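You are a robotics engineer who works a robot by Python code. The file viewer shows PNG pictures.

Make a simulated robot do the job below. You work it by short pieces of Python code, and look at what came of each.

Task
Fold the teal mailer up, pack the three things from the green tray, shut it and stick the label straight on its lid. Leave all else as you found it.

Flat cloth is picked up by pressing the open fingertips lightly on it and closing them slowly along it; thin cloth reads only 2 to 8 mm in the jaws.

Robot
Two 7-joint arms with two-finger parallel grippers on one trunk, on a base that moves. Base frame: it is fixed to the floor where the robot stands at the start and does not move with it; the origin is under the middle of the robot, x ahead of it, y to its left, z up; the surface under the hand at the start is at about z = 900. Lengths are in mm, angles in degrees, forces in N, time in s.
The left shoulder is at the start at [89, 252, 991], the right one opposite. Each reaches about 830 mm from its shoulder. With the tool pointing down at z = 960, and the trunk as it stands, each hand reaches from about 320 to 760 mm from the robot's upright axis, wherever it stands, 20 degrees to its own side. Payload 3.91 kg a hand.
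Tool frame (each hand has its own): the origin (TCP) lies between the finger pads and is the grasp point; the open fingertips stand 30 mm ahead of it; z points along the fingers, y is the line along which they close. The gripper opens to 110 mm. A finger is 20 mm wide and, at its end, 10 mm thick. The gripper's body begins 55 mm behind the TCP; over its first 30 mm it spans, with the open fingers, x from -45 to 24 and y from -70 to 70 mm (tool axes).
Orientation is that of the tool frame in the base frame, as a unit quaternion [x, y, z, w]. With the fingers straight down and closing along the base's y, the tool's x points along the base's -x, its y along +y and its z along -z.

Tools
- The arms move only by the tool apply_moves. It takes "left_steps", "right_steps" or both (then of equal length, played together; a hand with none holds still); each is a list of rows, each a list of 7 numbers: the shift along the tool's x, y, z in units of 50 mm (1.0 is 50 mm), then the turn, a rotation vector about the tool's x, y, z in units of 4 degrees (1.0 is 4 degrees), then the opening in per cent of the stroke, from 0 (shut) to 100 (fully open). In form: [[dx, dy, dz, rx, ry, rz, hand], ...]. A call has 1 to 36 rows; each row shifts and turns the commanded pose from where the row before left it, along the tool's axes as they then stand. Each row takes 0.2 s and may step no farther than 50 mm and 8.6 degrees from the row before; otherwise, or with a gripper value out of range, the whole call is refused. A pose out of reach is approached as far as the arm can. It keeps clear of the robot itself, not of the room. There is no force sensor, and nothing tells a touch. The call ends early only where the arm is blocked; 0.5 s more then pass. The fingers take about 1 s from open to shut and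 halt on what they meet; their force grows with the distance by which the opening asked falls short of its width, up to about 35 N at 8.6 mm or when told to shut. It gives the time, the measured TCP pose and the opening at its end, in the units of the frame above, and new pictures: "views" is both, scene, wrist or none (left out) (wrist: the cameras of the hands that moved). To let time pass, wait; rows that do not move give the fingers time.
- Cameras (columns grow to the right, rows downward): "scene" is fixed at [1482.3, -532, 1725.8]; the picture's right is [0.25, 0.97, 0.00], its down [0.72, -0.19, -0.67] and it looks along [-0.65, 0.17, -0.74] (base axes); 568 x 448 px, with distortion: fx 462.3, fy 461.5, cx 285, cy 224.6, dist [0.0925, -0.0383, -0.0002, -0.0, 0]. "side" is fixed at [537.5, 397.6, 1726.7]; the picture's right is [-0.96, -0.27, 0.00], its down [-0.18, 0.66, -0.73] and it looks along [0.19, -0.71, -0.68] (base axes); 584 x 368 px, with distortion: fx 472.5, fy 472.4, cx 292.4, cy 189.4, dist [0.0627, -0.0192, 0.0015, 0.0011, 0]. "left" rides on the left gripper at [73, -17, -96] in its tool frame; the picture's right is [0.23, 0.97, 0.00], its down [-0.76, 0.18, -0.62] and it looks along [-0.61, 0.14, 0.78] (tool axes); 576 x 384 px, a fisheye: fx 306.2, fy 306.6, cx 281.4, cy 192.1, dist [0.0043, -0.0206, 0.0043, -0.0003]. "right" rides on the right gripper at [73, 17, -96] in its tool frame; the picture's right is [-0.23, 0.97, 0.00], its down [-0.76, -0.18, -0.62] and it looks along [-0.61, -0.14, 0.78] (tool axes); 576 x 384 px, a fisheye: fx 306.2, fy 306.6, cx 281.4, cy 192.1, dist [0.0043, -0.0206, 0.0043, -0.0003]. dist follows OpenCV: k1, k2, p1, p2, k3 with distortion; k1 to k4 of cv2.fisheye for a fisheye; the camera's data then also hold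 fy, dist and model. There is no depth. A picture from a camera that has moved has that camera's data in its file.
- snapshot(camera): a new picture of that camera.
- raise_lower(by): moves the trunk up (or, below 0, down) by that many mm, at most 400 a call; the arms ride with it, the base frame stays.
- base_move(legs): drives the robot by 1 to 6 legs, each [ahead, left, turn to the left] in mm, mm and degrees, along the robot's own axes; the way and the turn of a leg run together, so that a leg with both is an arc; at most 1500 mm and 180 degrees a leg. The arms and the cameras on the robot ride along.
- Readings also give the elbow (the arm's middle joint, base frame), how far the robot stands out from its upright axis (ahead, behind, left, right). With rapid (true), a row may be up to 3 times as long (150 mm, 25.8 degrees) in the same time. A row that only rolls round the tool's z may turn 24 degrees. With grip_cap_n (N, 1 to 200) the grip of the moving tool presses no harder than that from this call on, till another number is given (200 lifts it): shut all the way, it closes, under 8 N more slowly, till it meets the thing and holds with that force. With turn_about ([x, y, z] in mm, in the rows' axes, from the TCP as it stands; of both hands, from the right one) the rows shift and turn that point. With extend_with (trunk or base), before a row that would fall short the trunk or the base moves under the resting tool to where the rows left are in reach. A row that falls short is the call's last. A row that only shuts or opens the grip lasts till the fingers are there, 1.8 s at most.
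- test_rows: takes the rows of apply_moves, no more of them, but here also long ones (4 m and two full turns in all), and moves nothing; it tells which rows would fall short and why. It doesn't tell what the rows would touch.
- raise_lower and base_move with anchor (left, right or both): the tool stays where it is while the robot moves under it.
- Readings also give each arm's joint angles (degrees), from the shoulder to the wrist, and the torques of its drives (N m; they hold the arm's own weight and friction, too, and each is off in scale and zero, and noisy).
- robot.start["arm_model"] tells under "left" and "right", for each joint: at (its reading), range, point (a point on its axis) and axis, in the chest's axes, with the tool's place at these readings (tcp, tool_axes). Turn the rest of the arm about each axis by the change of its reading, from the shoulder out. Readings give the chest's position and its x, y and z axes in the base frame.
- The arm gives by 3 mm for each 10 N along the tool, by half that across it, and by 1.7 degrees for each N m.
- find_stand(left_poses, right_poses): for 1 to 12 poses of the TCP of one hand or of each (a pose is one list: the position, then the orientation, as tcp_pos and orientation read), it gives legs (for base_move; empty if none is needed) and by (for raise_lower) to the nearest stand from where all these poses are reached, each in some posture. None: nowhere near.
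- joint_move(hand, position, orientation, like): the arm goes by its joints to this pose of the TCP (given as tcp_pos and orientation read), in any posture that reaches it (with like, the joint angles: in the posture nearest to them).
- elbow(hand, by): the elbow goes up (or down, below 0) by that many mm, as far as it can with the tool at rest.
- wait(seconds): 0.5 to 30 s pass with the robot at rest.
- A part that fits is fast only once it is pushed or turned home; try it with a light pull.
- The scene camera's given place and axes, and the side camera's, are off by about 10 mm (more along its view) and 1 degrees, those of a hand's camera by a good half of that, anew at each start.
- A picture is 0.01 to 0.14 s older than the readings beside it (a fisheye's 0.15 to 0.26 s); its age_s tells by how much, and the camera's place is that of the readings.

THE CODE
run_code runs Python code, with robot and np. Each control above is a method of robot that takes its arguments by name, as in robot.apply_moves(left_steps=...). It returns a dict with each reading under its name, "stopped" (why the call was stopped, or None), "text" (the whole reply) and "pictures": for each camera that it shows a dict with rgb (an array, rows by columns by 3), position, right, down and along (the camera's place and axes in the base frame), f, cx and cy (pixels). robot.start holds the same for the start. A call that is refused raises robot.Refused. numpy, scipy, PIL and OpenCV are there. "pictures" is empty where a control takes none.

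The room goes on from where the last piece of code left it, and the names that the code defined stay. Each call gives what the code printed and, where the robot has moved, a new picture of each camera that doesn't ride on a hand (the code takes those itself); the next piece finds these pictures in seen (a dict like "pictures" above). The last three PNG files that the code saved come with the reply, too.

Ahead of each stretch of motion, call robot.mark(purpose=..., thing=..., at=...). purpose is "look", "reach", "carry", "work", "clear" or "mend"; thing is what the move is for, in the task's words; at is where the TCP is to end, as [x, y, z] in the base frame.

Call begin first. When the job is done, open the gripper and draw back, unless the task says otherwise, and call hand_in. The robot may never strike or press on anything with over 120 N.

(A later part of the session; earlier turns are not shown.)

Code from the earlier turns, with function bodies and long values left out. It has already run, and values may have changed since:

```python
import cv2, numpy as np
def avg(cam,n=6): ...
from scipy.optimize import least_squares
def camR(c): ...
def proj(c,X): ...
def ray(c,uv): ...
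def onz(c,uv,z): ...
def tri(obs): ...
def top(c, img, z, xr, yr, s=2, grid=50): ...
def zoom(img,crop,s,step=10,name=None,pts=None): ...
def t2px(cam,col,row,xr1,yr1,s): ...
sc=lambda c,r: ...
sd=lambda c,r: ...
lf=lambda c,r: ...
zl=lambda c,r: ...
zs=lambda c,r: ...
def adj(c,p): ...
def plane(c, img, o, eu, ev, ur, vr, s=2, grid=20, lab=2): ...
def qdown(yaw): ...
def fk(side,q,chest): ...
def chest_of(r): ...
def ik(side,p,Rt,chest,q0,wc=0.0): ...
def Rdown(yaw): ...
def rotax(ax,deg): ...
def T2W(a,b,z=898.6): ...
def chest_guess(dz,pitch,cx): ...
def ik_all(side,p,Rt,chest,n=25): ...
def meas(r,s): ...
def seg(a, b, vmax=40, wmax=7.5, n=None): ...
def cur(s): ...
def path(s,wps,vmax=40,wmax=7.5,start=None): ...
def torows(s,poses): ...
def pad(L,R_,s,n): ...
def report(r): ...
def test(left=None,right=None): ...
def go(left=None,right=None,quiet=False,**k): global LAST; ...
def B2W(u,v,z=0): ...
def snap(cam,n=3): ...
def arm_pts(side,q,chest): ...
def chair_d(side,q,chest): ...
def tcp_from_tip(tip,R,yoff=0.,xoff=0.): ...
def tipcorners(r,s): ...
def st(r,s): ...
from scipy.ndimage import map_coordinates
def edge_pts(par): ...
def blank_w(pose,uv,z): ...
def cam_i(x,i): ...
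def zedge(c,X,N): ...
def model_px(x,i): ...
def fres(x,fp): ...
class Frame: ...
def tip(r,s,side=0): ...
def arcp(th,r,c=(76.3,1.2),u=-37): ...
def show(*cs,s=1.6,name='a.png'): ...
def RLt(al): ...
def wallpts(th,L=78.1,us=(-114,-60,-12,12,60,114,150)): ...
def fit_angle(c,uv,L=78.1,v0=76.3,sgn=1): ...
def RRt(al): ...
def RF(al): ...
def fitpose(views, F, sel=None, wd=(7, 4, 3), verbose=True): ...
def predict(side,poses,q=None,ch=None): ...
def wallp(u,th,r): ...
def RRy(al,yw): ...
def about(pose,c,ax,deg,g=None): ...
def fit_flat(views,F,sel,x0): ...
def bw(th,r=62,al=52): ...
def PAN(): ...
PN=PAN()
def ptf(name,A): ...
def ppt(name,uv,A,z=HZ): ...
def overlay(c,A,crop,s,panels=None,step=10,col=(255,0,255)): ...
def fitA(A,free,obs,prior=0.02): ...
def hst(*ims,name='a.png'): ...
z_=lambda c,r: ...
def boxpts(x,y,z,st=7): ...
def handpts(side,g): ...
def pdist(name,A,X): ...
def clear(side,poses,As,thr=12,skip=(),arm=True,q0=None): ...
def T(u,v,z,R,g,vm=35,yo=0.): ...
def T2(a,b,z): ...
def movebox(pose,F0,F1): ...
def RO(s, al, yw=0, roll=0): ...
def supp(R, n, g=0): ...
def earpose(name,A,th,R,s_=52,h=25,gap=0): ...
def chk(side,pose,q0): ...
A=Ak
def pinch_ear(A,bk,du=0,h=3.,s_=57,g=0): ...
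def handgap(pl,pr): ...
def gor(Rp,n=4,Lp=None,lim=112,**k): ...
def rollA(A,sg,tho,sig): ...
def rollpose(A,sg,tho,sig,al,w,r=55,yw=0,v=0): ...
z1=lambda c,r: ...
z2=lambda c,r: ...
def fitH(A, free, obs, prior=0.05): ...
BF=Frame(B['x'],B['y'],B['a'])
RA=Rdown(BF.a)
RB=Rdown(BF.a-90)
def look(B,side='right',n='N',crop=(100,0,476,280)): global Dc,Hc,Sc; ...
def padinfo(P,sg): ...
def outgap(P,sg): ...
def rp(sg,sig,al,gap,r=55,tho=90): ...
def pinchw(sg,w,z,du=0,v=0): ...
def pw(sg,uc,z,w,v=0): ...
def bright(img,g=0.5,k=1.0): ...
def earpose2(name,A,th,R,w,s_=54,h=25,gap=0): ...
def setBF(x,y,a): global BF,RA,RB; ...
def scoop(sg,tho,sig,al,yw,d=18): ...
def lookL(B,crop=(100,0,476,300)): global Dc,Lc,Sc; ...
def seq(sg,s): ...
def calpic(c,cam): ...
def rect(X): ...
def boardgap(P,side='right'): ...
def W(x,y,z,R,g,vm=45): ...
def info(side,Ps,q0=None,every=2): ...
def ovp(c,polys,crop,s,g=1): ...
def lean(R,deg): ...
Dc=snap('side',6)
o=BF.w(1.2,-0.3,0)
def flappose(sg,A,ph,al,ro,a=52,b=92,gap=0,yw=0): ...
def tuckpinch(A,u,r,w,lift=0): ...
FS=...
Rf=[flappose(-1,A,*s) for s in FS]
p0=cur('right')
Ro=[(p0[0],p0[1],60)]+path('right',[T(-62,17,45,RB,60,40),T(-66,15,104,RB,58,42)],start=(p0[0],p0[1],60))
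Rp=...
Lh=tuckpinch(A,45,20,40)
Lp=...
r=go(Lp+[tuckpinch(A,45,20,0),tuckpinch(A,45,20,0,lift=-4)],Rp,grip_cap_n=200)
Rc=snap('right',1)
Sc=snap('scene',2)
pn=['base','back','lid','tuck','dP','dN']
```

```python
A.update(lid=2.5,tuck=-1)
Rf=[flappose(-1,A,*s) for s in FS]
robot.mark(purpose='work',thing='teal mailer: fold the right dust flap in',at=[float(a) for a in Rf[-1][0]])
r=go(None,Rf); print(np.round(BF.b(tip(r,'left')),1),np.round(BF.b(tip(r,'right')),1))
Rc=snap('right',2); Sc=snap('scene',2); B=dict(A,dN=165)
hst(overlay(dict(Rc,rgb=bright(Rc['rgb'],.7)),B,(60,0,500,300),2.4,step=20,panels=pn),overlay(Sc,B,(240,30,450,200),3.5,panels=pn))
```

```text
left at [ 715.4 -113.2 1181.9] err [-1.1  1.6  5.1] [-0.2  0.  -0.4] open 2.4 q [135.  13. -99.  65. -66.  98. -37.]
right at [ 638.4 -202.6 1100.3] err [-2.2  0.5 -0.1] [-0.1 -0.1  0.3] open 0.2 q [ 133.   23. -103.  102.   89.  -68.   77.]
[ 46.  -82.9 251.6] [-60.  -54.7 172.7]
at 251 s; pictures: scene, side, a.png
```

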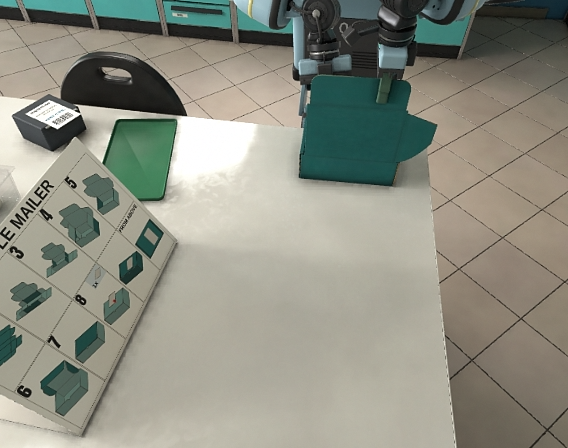

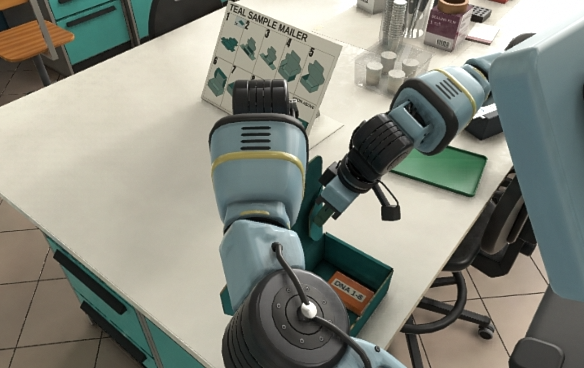

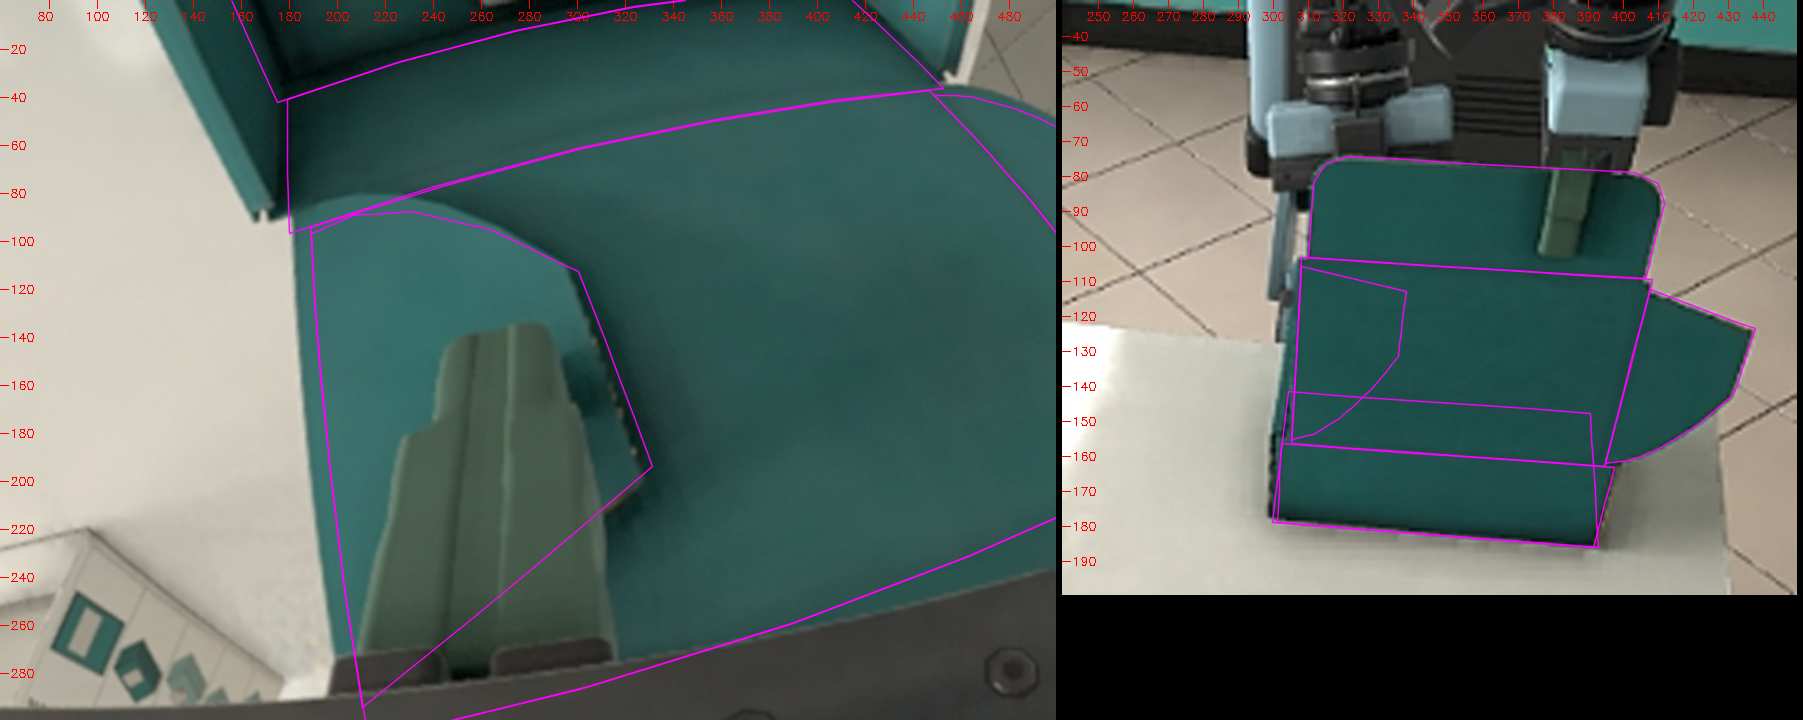

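```python
LAST=robot.wait(seconds=5)
Rb=[flappose(-1,A,*s) for s in [(155,10,-22),(142,11,-21),(128,13,-18),(115,14,-15),(104,15,-12),(95,15,-9),(86,14,-7)]]
Rb+=path('right',[T(-134,-36,190,RO(-1,10,0,-4),0,20)],start=Rb[-1])
robot.mark(purpose='clear',thing='teal mailer: right dust flap',at=[float(a) for a in Rb[-1][0]])
r=go(None,Rb)
Rc=snap('right',2); Sc=snap('scene',2); B=dict(A,dN=90)
hst(overlay(dict(Rc,rgb=bright(Rc['rgb'],.7)),B,(160,0,576,300),2.6,step=20,panels=pn+['sN']),overlay(Sc,B,(240,30,450,200),3.5,panels=pn))
```

```text
left at [ 715.3 -113.2 1181.9] err [-1.2  1.6  5.1] [-0.2 -0.1 -0.3] open 2.4 q [134.  13. -99.  65. -66.  97. -38.]
right at [ 604.  -268.2 1119. ] err [ 0.4  0.9 -0.8] [ 0.2 -0.1  0.3] open 0.2 q [130.  31. -99.  94. 109. -80.  59.]
at 258 s; pictures: scene, side, a.png
```

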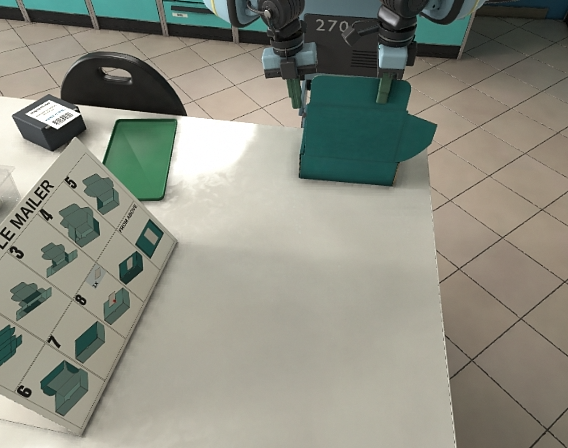

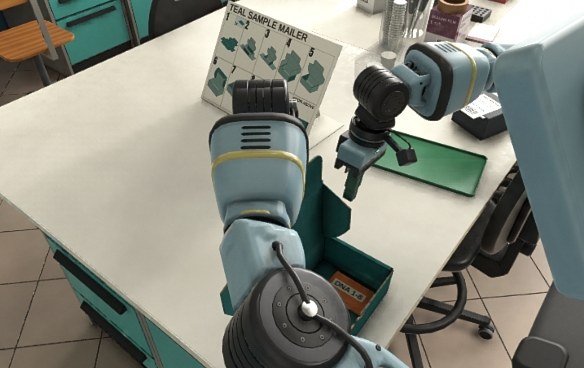

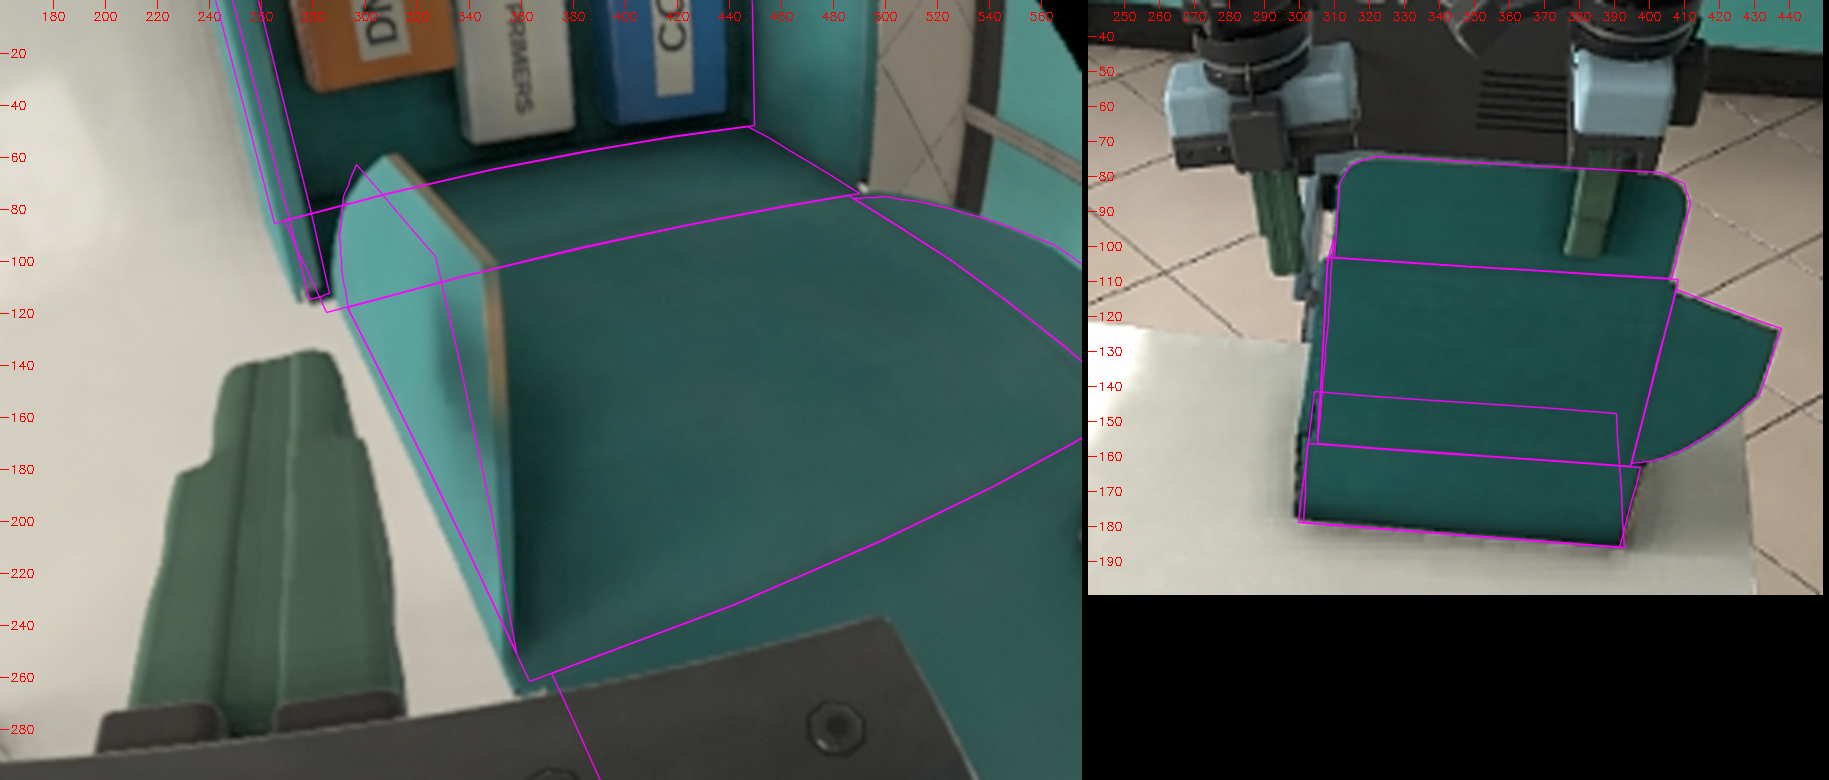

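```python
B=fitA(dict(A,dN=98),['x','y','a','dN'],[(Rc,'dN',(-176.5,-222),(310,58.5)),(Rc,'dN',(-176.5,-273.5),(348,101)),(Rc,'lid',(-107,-306),(358,266)),(Rc,'oN',(-195.5,-78.3),(276,115.5)),(Rc,'back',(114,-155.5),(491,72))],prior=0.1)
setBF(B['x'],B['y'],B['a']); A.update(dN=B['dN'])
UR=-45
FSL=[(2,14,12),(16,15,9),(34,16,5),(54,17,1),(75,17,-5),(96,16,-11),(116,14,-16),(134,12,-20),(149,10,-22),(158,9,-23),(163,9,-23)]
Lf=[flappose(1,A,*s) for s in FSL]
p0=cur('left'); o0=tuckpinch(A,45,22,32)
Lp=[o0]+path('left',[T(140,-84,258,RA,32,48),T(215,-105,235,rotax([0,0,1],-45)@RA,10,45),T(190,-118,190,RO(1,13,6,10),0,30),flappose(1,A,2,14,12,gap=12)+(28,)],start=o0)
Rp=path('right',[T(-160,-45,270,rotax([0,0,1],35)@RO(-1,4),20,40),T(-150,-78,290,RA,36,40),tuckpinch(A,-100,38,36)+(30,),tuckpinch(A,UR,28,32)+(30,)])
print(len(Lp),len(Rp))
print('L'); clear('left',Lp+Lf,[A]*len(Lp)+[dict(A,dP=s[0]) for s in FSL],thr=9,skip=[('f','dP')]); info('left',Lp+Lf,every=3)
print('R'); clear('right',Rp,A,thr=9); qs=info('right',Rp,every=3)
print([handgap(Lp[min(i,len(Lp)-1)],Rp[i]) for i in range(len(Rp))],[handgap(P,Rp[-1]) for P in Lf])
for lam in (2.5,-10):
    Rr=[tuckpinch(dict(A,lid=2.5+(lam-2.5)*t/100,tuck=t),UR,28,0) for t in range(0,105,7)]; print(lam); info('right',Rr,qs[-1],every=2)
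```

```text
{'x': 619.0, 'y': -130.6, 'a': 70.3, 'dN': 100.3} res [ 1.9  4.4 -1.  -2.7 -0.1 -1.3  0.6  5.  -2.5  0. ]
17 17
L
0 [134  12 -99  64 -66  98 -36] margin 17 
3 [ 136   28 -100   75  -69   98  -49] margin 17 
6 [133  32 -99  74 -72  99 -75] margin 16 
9 [ 131   34  -97   72  -73   98 -100] margin 17 
12 [ 125   34  -94   67  -70   97 -122] margin 18 
15 [ 121   31  -91   63  -67   98 -138] margin 17 
18 [ 120   36  -91   77  -67   93 -134] margin 22 
21 [ 122   45  -90  103  -76   79 -120] margin 36 
24 [ 125   39  -94  112  -94   74 -104] margin 32 
27 [ 126   33  -95  108  -97   75 -102] margin 36 
R
0 [131  30 -97  91 111 -84  50] margin 31 chair 309 board 376
3 [134  27 -95  80 114 -96  25] margin 19 chair 323 board 379
6 [ 134   23  -93   74  112 -102    1] margin 13 chair 331 board 380
9 [ 134   20  -91   69  110 -104  -21] margin 11 chair 336 board 383
12 [ 133   18  -90   65  107 -105  -43] margin 10 chair 340 board 374
15 [ 131    6  -90   56  107 -104  -41] margin 11 chair 354 board 420
16 [ 130    2  -91   53  107 -103  -40] margin 12 chair 359 board 440
[66, 105, 151, 164, 180, 190, 202, 216, 231, 236, 242, 251, 260, 242, 218, 179, 141] [140, 144, 144, 138, 123, 108, 96, 83, 69, 60, 56]
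2.5
0 [ 131    3  -91   55  107 -102  -39] margin 13 chair 359 board 441
2 [133  11 -92  76  99 -91 -27] margin 24 chair 351 board 457
4 [136  16 -95  92  88 -84 -15] margin 31 chair 347 board 470
6 [138  18 -99 106  73 -80  -2] margin 32 chair 346 board 472
8 [ 139   18 -104  116   56  -81   12] margin 28 chair 347 board 473
10 [ 138   15 -110  123   38  -87   24] margin 21 chair 348 board 471
12 [ 135   11 -118  125   21  -97   34] margin 18 chair 349 board 467
14 [ 131    5 -127  122    6 -108   40] margin 7 chair 351 board 463
-10
0 [ 131    3  -91   55  107 -102  -39] margin 13 chair 359 board 441
2 [133   9 -92  72 100 -93 -30] margin 22 chair 352 board 453
4 [135  14 -94  86  91 -85 -20] margin 30 chair 348 board 462
6 [136  17 -97  98  79 -80  -9] margin 34 chair 346 board 464
8 [ 137   18 -101  108   64  -78    3] margin 33 chair 345 board 463
10 [ 137   17 -106  115   48  -80   14] margin 29 chair 345 board 460
12 [ 135   15 -112  119   32  -86   24] margin 25 chair 344 board 455
14 [ 132   11 -119  119   16  -94   31] margin 21 chair 344 board 449
at 258 s; pictures: none, as the robot has not moved
```

```python
def silfit(views,A,free,panels=None,prior=0.1,wd=(4,2.5),verbose=True,draw=None):
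    A=dict(A); panels=panels or list(PN); P=[]
    for n in panels:
        poly=np.array(PN[n][3],float)
        for i in range(len(poly)):
            a,b=poly[i],poly[(i+1)%len(poly)]; Ln=np.linalg.norm(b-a); k=max(1,int(Ln/7))
            for t in (np.arange(k)+.5)/k:
                if min(t,1-t)*Ln>3: P.append((n,a+(b-a)*t,(b-a)/Ln))
    names=sorted({p[0] for p in P}); idx={n:[i for i,p in enumerate(P) if p[0]==n] for n in names}; UV=np.array([p[1] for p in P]); TT=np.array([p[2] for p in P])
    def pts(B,uv,z):
        X=np.zeros((len(P),3))
        for n in names: X[idx[n]]=ppt(n,uv[idx[n]],B,z=z)
        return X
    x0=np.array([A.get(k,0) for k in free],float); x=x0.copy()
    for w_ in wd:
        B=dict(A); B.update(zip(free,x)); obs=[]
        for c in views:
            img=c['rgb'].astype(float); S=4; m=np.zeros((img.shape[0]*S,img.shape[1]*S),np.uint8)
            for n in PN:
                poly=np.array(PN[n][3],float); q=np.vstack([np.linspace(poly[i],poly[(i+1)%len(poly)],8) for i in range(len(poly))])
                for z in (0,2.2): cv2.fillPoly(m,[np.round((proj(c,ppt(n,q,B,z=z))+.5)*S-.5).astype(np.int32)],255)
            pa,pb=proj(c,pts(B,UV,0)),proj(c,pts(B,UV,2.2)); t=proj(c,pts(B,UV+TT,0))-pa; nn=np.c_[t[:,1],-t[:,0]]; nn/=np.linalg.norm(nn,axis=1)[:,None]+1e-9
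            ins=lambda q: map_coordinates(m,[(q[:,1]+.5)*S,(q[:,0]+.5)*S],order=0)>0
            pm=(pa+pb)/2; d=2+np.abs(((pa-pb)*nn).sum(1))[:,None]/2; i1,i2=ins(pm+d*nn),ins(pm-d*nn); ob=[]; ts=np.arange(-w_-2,w_+2.01,.25)
            for j in np.where(i1!=i2)[0]:
                n2=-nn[j] if i1[j] else nn[j]; zsel=int((pb[j]-pa[j])@n2>0); p=(pa,pb)[zsel][j]; q=p+ts[:,None]*n2
                if q.min()<2 or q[:,0].max()>img.shape[1]-3 or q[:,1].max()>img.shape[0]-3: continue
                pr=map_coordinates(img[...,0],[q[:,1],q[:,0]],order=1); pg=map_coordinates(img[...,1],[q[:,1],q[:,0]],order=1)
                if not(pg[:4].mean()>1.45*pr[:4].mean() and pr[-4:].mean()>85 and pr[-4:].mean()>0.93*pg[-4:].mean()): continue
                g=np.gradient(pr); k=np.argmax(g); lo=max(0,k-6); hi=min(len(g),k+7); w=np.clip(g[lo:hi],0,None)**2
                ob.append((j,zsel,p+(ts[lo:hi]@w/w.sum())*n2,n2))
            obs.append(ob)
        def rs(x):
            B=dict(A); B.update(zip(free,x)); X=np.array([pts(B,UV,0),pts(B,UV,2.2)]); r=[]
            for c,ob in zip(views,obs):
                if ob: p=proj(c,X[[o[1] for o in ob],[o[0] for o in ob]]); r+=list(((p-np.array([o[2] for o in ob]))*np.array([o[3] for o in ob])).sum(1)/.4)
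            return np.r_[r,(x-x0)*prior]
        s=least_squares(rs,x,loss='soft_l1'); x=s.x
    A.update(zip(free,[float(v) for v in x]))
    if verbose: print({k:round(A[k],1) for k in free},[len(o) for o in obs],'rms px',round(float(np.sqrt(np.mean(s.fun**2))*.4),2))
    return A
Sc=snap('scene',6); Dc=snap('side',6)
B=silfit([Sc,Dc],A,['x','y','a','lid','dP','front'])
B2=silfit([Sc],A,['x','y','a','lid','dP'])
hst(overlay(Sc,B,(280,60,450,200),5.5),overlay(Dc,B,(280,145,410,368),3.6))
```

```text
{'x': 616.4, 'y': -128.0, 'a': 69.2, 'lid': 1.1, 'dP': -2.7, 'front': 86.4} [260, 143] rms px 1.13
{'x': 617.6, 'y': -131.1, 'a': 71.1, 'lid': 0.9, 'dP': -6.8} [291] rms px 1.07
at 258 s; pictures: a.png
```

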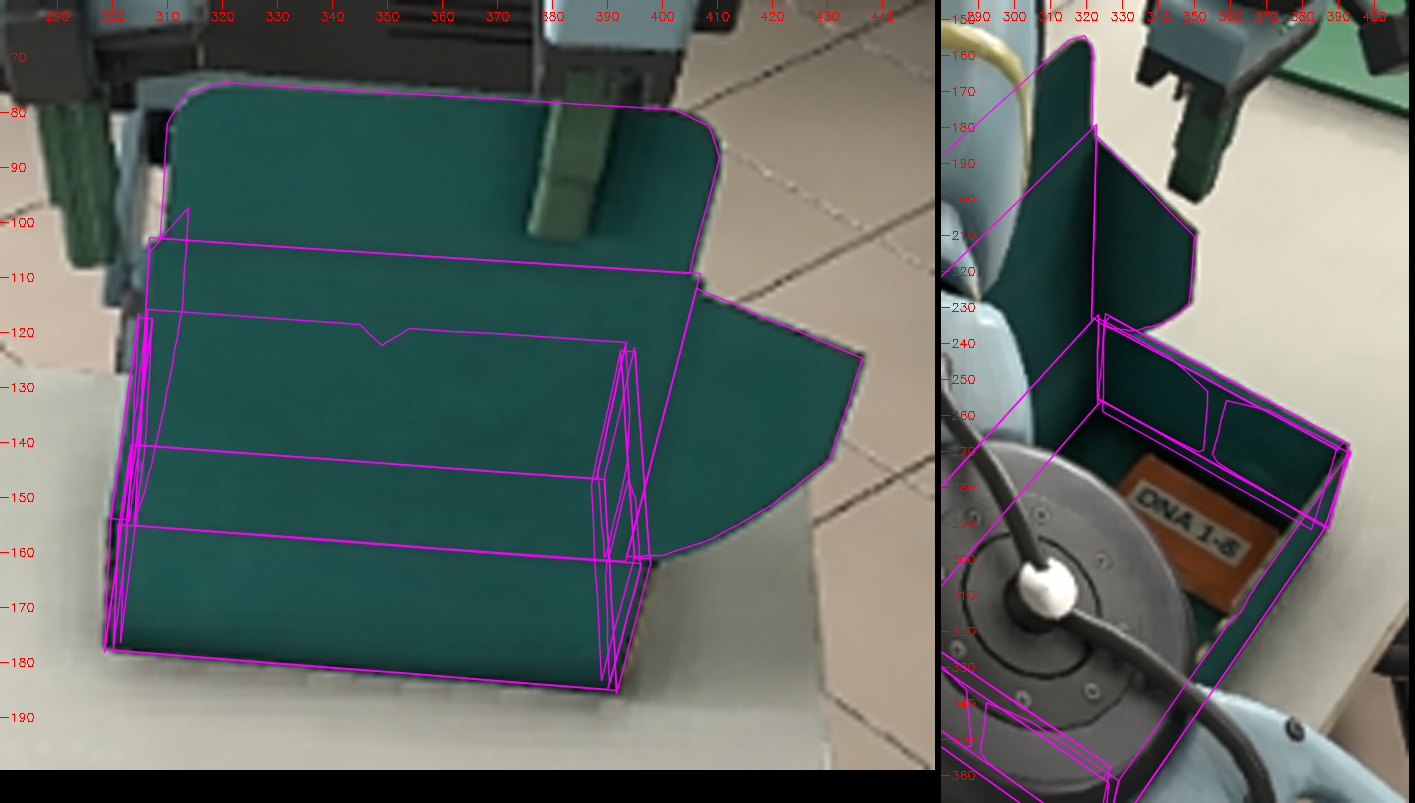

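```python
setBF(618,-129,69.8); A.update(lid=1.3,tuck=0,dP=-2,dN=99,front=88)
print(np.round(BF.b(tip(LAST,'left')),1),np.round(BF.b(ppt('tuck',[(45,-326)],A)[0]),1))
UR=-32; p0=cur('left'); pm=meas(LAST,'left')[0]
o0=(np.r_[p0[0][:2],pm[2]+1],p0[1],32)
Lp=[o0]+path('left',[T(140,-85,258,RA,32,48),T(215,-107,235,rotax([0,0,1],-45)@RA,10,45),T(190,-122,190,RO(1,13,6,10),0,30),flappose(1,A,-2,14,12,gap=12)+(28,)],start=o0)
Rp=path('right',[T(-160,-45,275,rotax([0,0,1],35)@RO(-1,4),20,40),T(-150,-80,300,RA,36,40),tuckpinch(A,-90,60,36)+(32,),tuckpinch(A,UR,51,32)+(30,)])
print(len(Lp),len(Rp)); clear('left',Lp,A,thr=9); clear('right',Rp,A,thr=9); print(min(handgap(Lp[min(i,len(Lp)-1)],Rp[i]) for i in range(len(Rp))))
robot.mark(purpose='reach',thing='teal mailer: tuck flap and left dust flap',at=[float(a) for a in Rp[-1][0]])
r=go(Lp,Rp)
Sc=snap('scene',4); Dc=snap('side',4); Rc=snap('right',1); Lc=snap('left',1)
B=silfit([Sc,Dc],A,['x','y','a','lid','dP','front'])
hst(overlay(Rc,B,(0,0,576,330),1.5,step=0,panels=pn),overlay(Lc,B,(0,0,576,330),1.5,step=0,panels=pn))
hst(overlay(Sc,B,(280,50,450,200),5,panels=pn),overlay(Dc,B,(200,145,410,368),3.6,panels=pn+['front']),name='b.png')
```

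```text
[ 48.4 -85.2 251.6] [ 45.  -85.6 250.5]
17 17
68
left at [ 781.9  -11.6 1101.6] err [-0.5  1.6  1. ] [0.3 0.1 0. ] open 0.0 q [ 120.   29.  -91.   62.  -66.   98. -140.]
right at [ 688.2 -188.6 1212.8] err [-0.8  0.6  1. ] [ 0.1 -0.2  0.2] open 31.9 q [ 132.   -3.  -89.   45.  107. -106.  -42.]
{'x': 616.8, 'y': -127.7, 'a': 68.9, 'lid': 0.6, 'dP': -0.3, 'front': 86.2} [242, 208] rms px 1.18
at 263 s; pictures: scene, side, a.png, b.png
```

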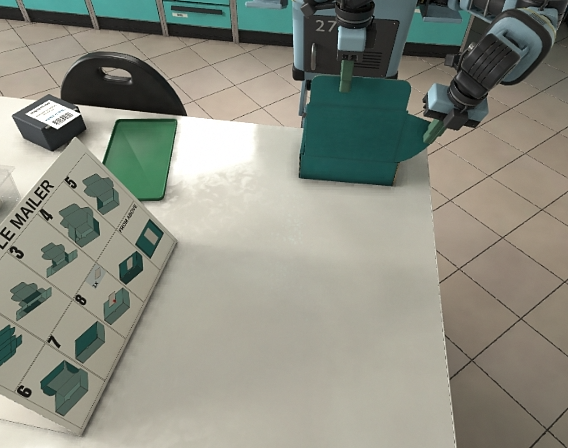

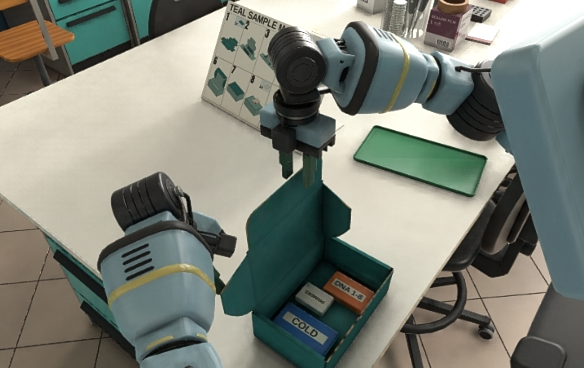

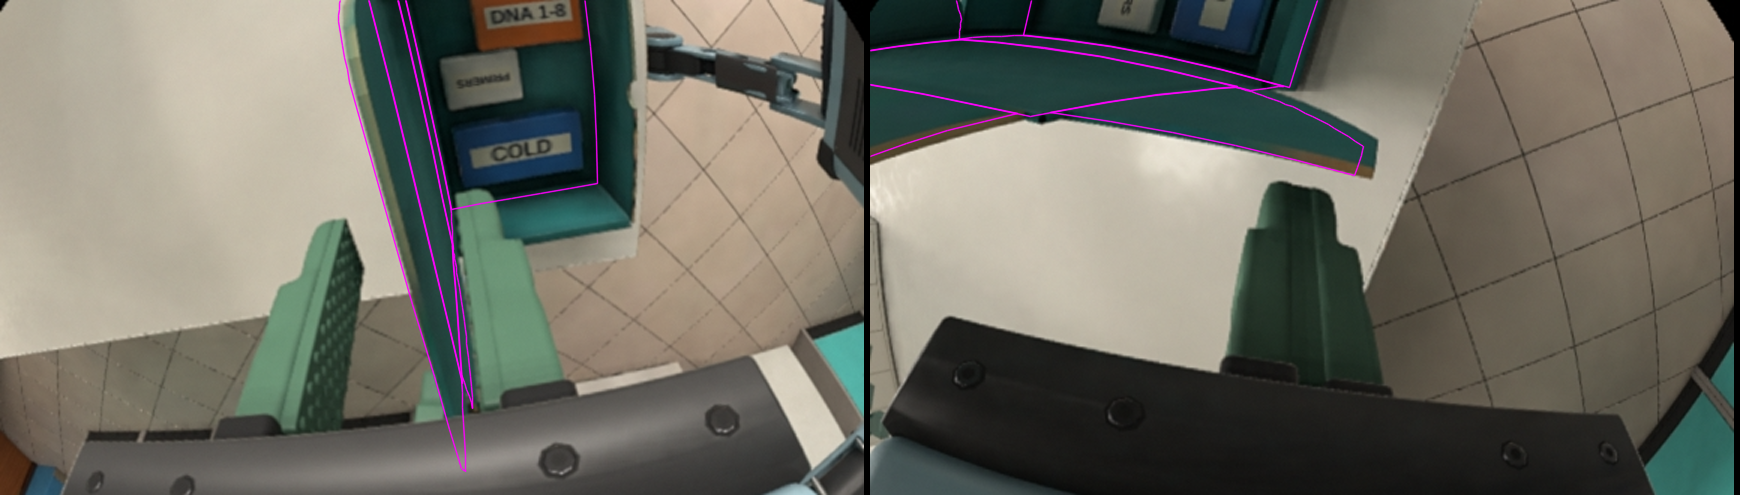

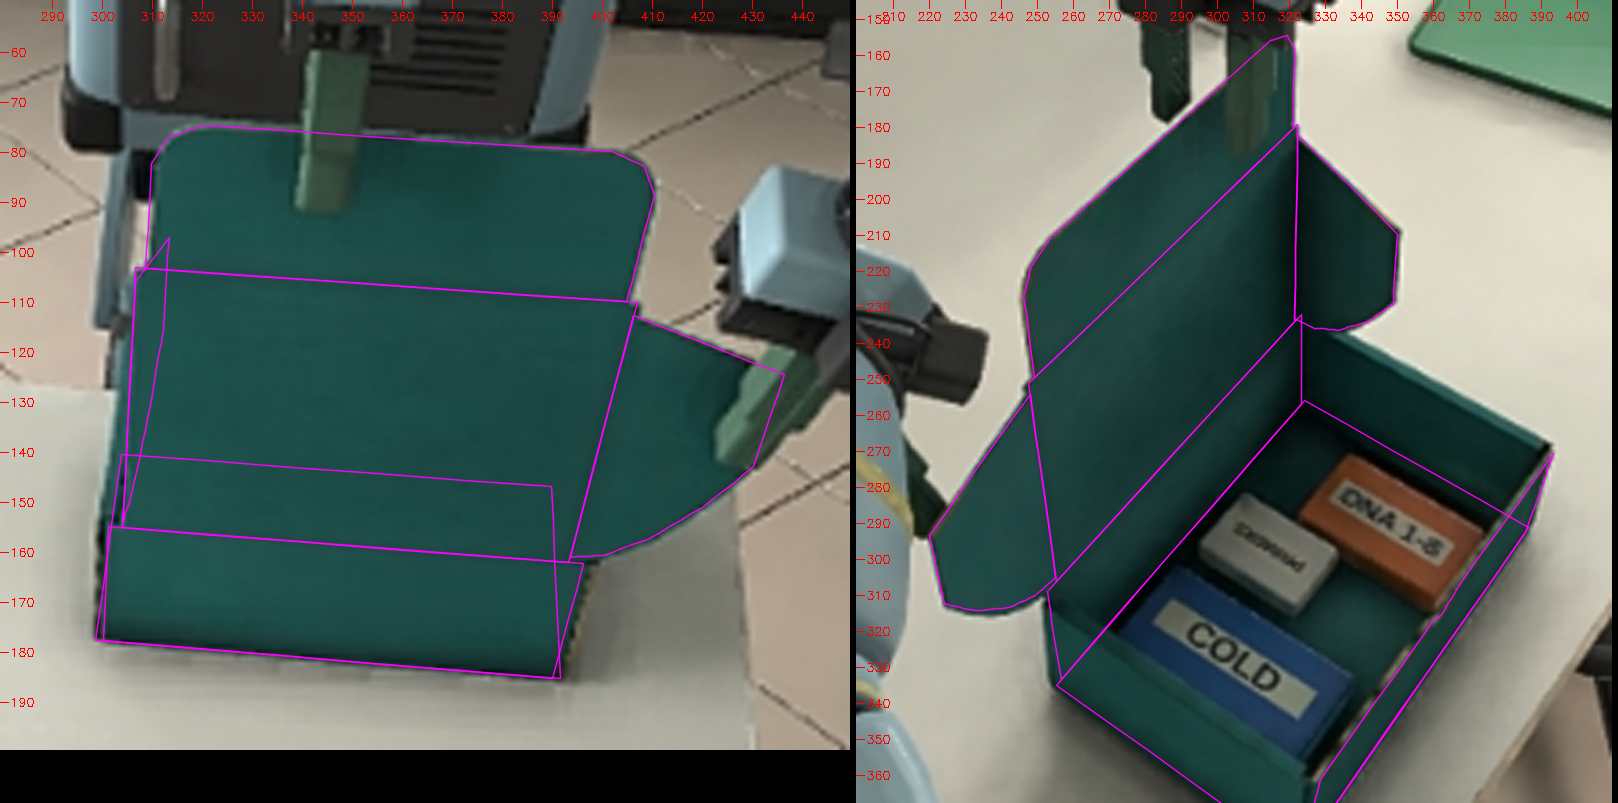

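```python
setBF(617.8,-128.0,69.4); A.update(lid=1.5,tuck=0,dP=0,front=89)
Lf=[flappose(1,A,*s) for s in FSL]
Rh=tuckpinch(A,UR,51,0,lift=-4)
print([handgap(P,Rh) for P in Lf[-3:]])
robot.mark(purpose='work',thing='teal mailer: hold the lid and fold the left dust flap in',at=[float(a) for a in Lf[-1][0]])
r=go(None,[tuckpinch(A,UR,51,0),Rh],quiet=True); print(r['right_opening'],np.round(BF.b(tip(r,'right')),1))
r=go(Lf); print(np.round(BF.b(tip(r,'left')),1),np.round(BF.b(tip(r,'right')),1))
Lc=snap('left',2); Sc=snap('scene',2); B=dict(A,dP=163)
hst(overlay(dict(Lc,rgb=bright(Lc['rgb'],.7)),B,(60,0,500,300),2.4,step=20,panels=pn),overlay(Sc,B,(240,30,450,200),3.5,panels=pn))
```

```text
[70, 62, 57]
2.0 [-31.5 -84.4 280.8]
left at [ 682.7  -81.5 1100.2] err [-0.4  1.2 -0.6] [0.1 0.3 0.1] open 0.0 q [ 126.   34.  -94.  108.  -97.   76. -103.]
right at [ 686.8 -188.1 1211.3] err [-0.7  0.3  3.5] [ 0.1 -0.   0.4] open 2.0 q [ 132.   -2.  -89.   46.  107. -106.  -41.]
[ 61.7 -55.8 172.6] [-32. -85. 281.]
at 266 s; pictures: scene, side, a.png
```

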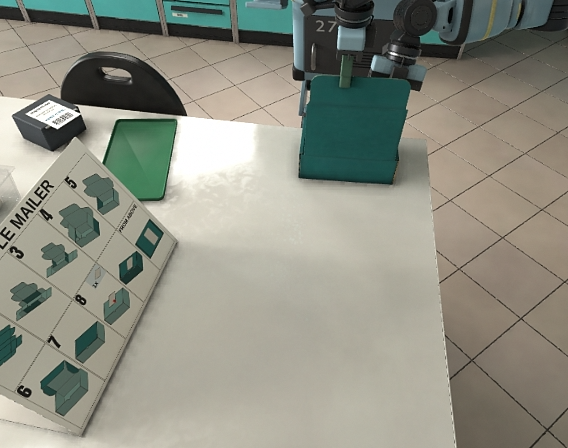

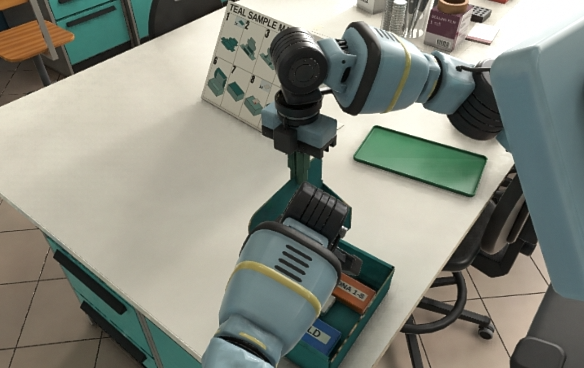

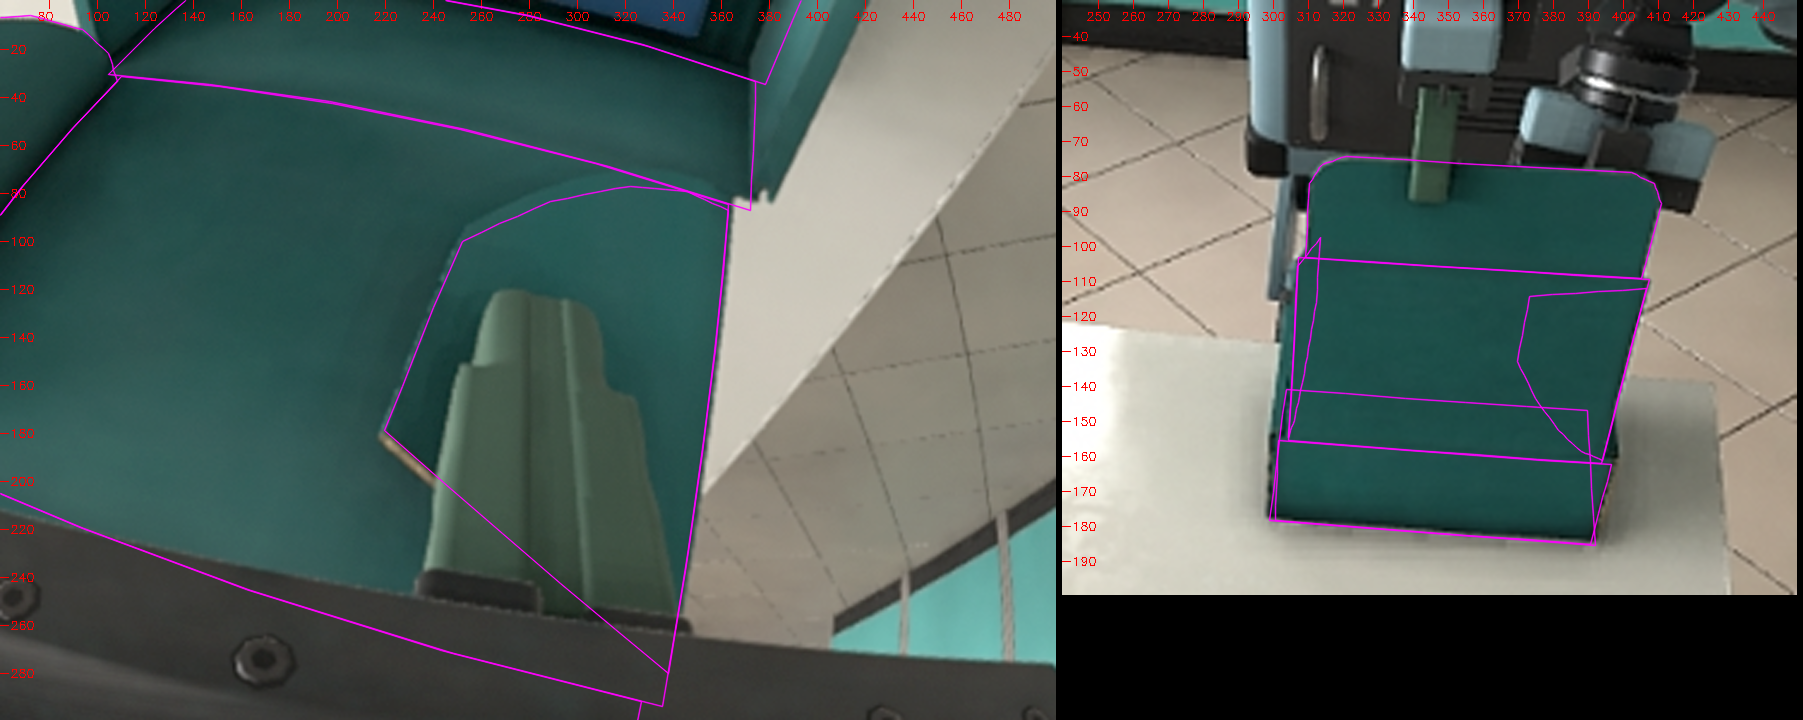

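```python
LAST=robot.wait(seconds=4.5)
Lb=[flappose(1,A,*s) for s in [(155,10,-22),(142,11,-21),(128,13,-18),(115,14,-15),(104,15,-12),(95,15,-9),(86,14,-7)]]
Lb+=path('left',[T(142,-45,180,RO(1,10,0,-2),0,22)],start=Lb[-1])
robot.mark(purpose='clear',thing='teal mailer: left dust flap',at=[float(a) for a in Lb[-1][0]])
r=go(Lb)
Lc=snap('left',2); Sc=snap('scene',4); Rc=snap('right',2); Dc=snap('side',4); B=dict(A,dP=95)
hst(overlay(dict(Lc,rgb=bright(Lc['rgb'],.7)),B,(0,0,416,300),2.6,step=20,panels=pn+['sP']),overlay(Rc,B,(180,0,480,300),2.6,step=20,panels=pn+['front']))
```

```text
left at [ 708.4   -2.4 1110.1] err [-2.4  3.3  0.3] [-0.   0.  -0.2] open 0.0 q [ 124.   41.  -91.   97.  -75.   87. -122.]
right at [ 686.8 -188.1 1211.3] err [-0.7  0.3  3.5] [ 0.1 -0.   0.4] open 2.0 q [ 132.   -2.  -89.   46.  107. -106.  -41.]
at 273 s; pictures: scene, side, a.png
```

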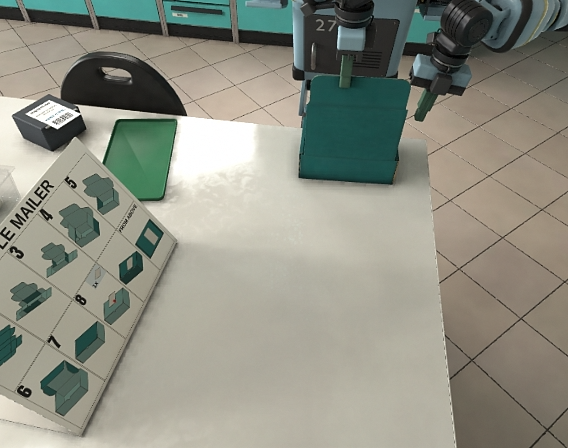

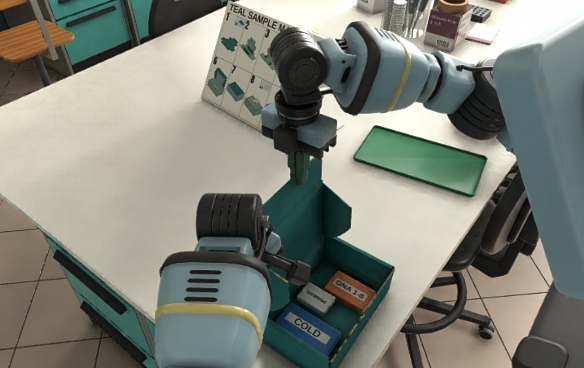

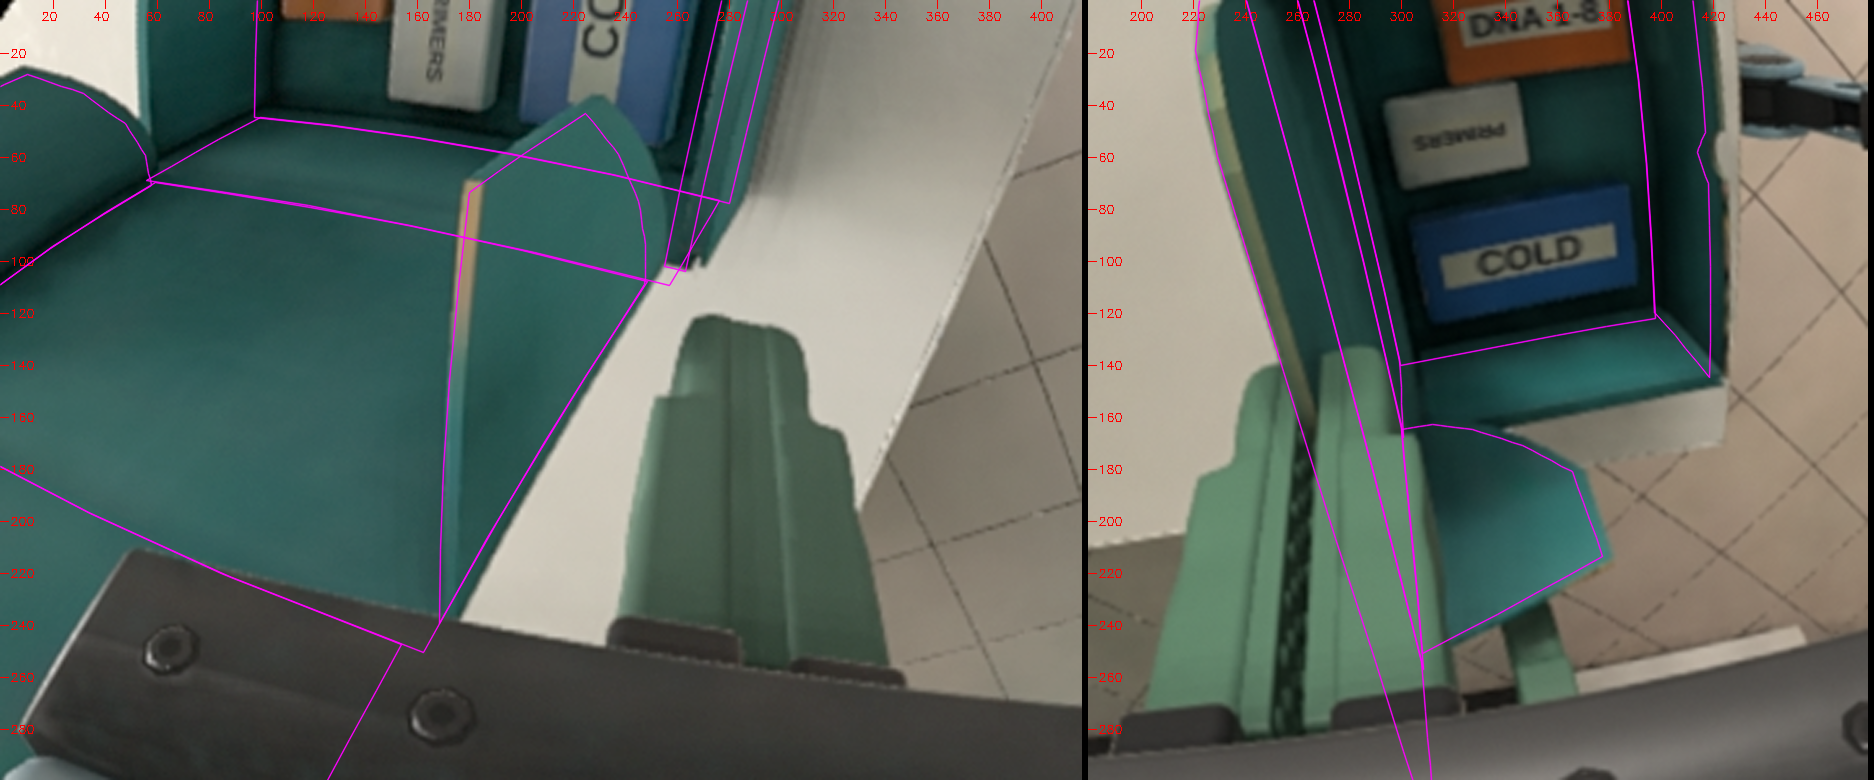

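```python
A.update(dP=97,dN=99)
B=silfit([Sc,Dc],A,['x','y','a','lid'])
o=BF.w(0.5,1.5,0); setBF(o[0],o[1],69.4); A.update(lid=0.9,tuck=0)
print(np.round(BF.b(tip(LAST,'right')),1),np.round(BF.b(ppt('tuck',[(UR,-356.5)],A)[0]),1))
def LA(lam,tau): return dict(A,lid=lam+90-A['back'],tuck=tau)
def tuckpush(lam,tau,al,w,r=50.5,dz=0):
    B=LA(lam,tau); R=rotax(BF.u,-al)@RA; gam=lam+tau-al
    rr,yo=(r,-w/2) if gam<=90 else (r-10,-w/2-10)
    X=ppt('tuck',[(UR,-306-rr)],B,z=0)[0]
    return (tcp_from_tip(X,R,yo)+[0,0,dz],R,w)
l0=A['lid']+A['back']-90
TP=[7,14,21,28,35,42,49,56,63,70,77,84,90]
Pp=[tuckpinch(LA(l0,t),UR,50.5,0) for t in TP]; Pp=[(p+[0,0,-3],R,g) for p,R,g in Pp]
a0=l0+90
SQ=[(l0,93,a0,10),(l0,96,a0,20),(l0,99,a0-2,30),(l0+1,101,a0-6,40),(l0+2,103,a0-13,46),(l0+4,104,a0-20,46),(l0+6,105,a0-27,46),(l0+8,106,a0-34,46),(l0+10,107,a0-41,46),(l0+12,108,a0-48,46),(l0+15,108,a0-55,46),(l0+18,109,a0-61,46),(l0+22,109,a0-66,46),(l0+27,109,20,46),(l0+32,110,19,46),(l0+37,110,18,46),(38,110,18,46)]
Pq=[tuckpush(*s) for s in SQ]
for s,P in zip(SQ,Pq): print(np.round(s,0).tolist(),np.round(BF.b(P[0]))[1:],end='; ')
print(); qs=clear('right',Pp+Pq,[LA(l0,t) for t in TP]+[LA(s[0],s[1]) for s in SQ],thr=9,skip=[('f','tuck')]); info('right',Pp+Pq,every=3)
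print(min(handgap(cur('left'),P) for P in Pp+Pq)); rt=test(None,Pp+Pq)
```

```text
{'x': 612.5, 'y': -129.2, 'a': 70.6, 'lid': 0.2} [308, 155] rms px 1.02
[-32.5 -86.5 281. ] [-32.  -87.9 281. ]
[-2.0, 93.0, 88.0, 10.0] [ -5. 227.]; [-2.0, 96.0, 88.0, 20.0] [ -5. 219.]; [-2.0, 99.0, 86.0, 30.0] [ -5. 213.]; [-1.0, 101.0, 82.0, 40.0] [ -1. 207.]; [-0.0, 103.0, 75.0, 46.0] [  4. 206.]; [2.0, 104.0, 68.0, 46.0] [ 10. 208.]; [4.0, 105.0, 61.0, 46.0] [ 15. 209.]; [6.0, 106.0, 54.0, 46.0] [ 20. 211.]; [8.0, 107.0, 47.0, 46.0] [ 24. 213.]; [10.0, 108.0, 40.0, 46.0] [ 27. 214.]; [13.0, 108.0, 33.0, 46.0] [ 32. 215.]; [16.0, 109.0, 27.0, 46.0] [ 37. 214.]; [20.0, 109.0, 22.0, 46.0] [ 45. 213.]; [25.0, 109.0, 20.0, 46.0] [ 54. 206.]; [30.0, 110.0, 19.0, 46.0] [ 62. 198.]; [35.0, 110.0, 18.0, 46.0] [ 70. 189.]; [38, 110, 18, 46] [ 75. 183.]; 
0 [ 133    3  -89   59  104 -100  -34] margin 15 chair 361 board 468
3 [137  13 -93  89  91 -87 -15] margin 28 chair 354 board 492
6 [140  15 -99 110  69 -82   6] margin 30 chair 353 board 497
9 [ 140   12 -109  123   44  -90   27] margin 21 chair 357 board 496
12 [ 136    3 -122  125   22 -105   40] margin 10 chair 361 board 489
15 [ 134    3 -122  125   22 -104   41] margin 11 chair 360 board 478
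18 [ 135    9 -113  126   39  -94   34] margin 18 chair 355 board 489
21 [ 136   14 -103  122   62  -85   21] margin 22 chair 350 board 498
24 [134  16 -97 114  84 -83   7] margin 30 chair 345 board 503
27 [132  16 -96 114  90 -84   7] margin 30 chair 341 board 513
29 [131  16 -97 117  89 -83   9] margin 27 chair 339 board 516
99
every row is in reach
at 273 s; pictures: scene, side
```

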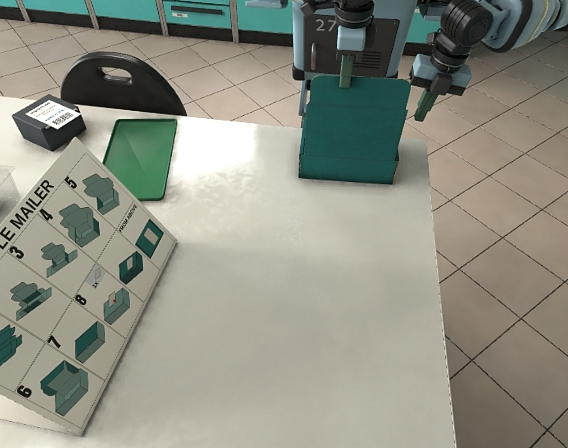

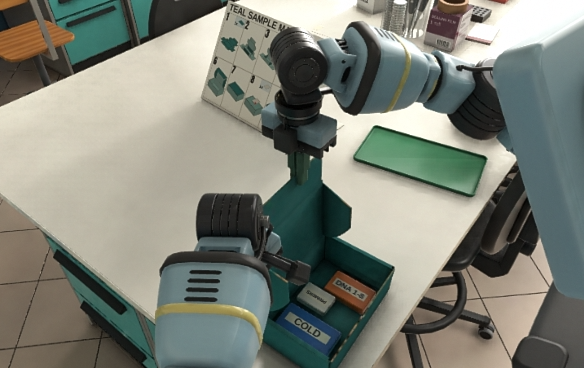

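```python
pq=['base','back','front','oP','oN','lid','dN']
hst(overlay(Sc,B,(290,140,410,200),7,panels=pq),overlay(Sc,A,(290,140,410,200),7,panels=pq))
hst(overlay(Dc,B,(300,190,410,368),5,panels=pq),overlay(Dc,A,(300,190,410,368),5,panels=pq),overlay(Rc,B,(260,0,460,200),3.5,step=20,panels=pq),name='b.png')
```

```text
at 273 s; pictures: a.png, b.png
```

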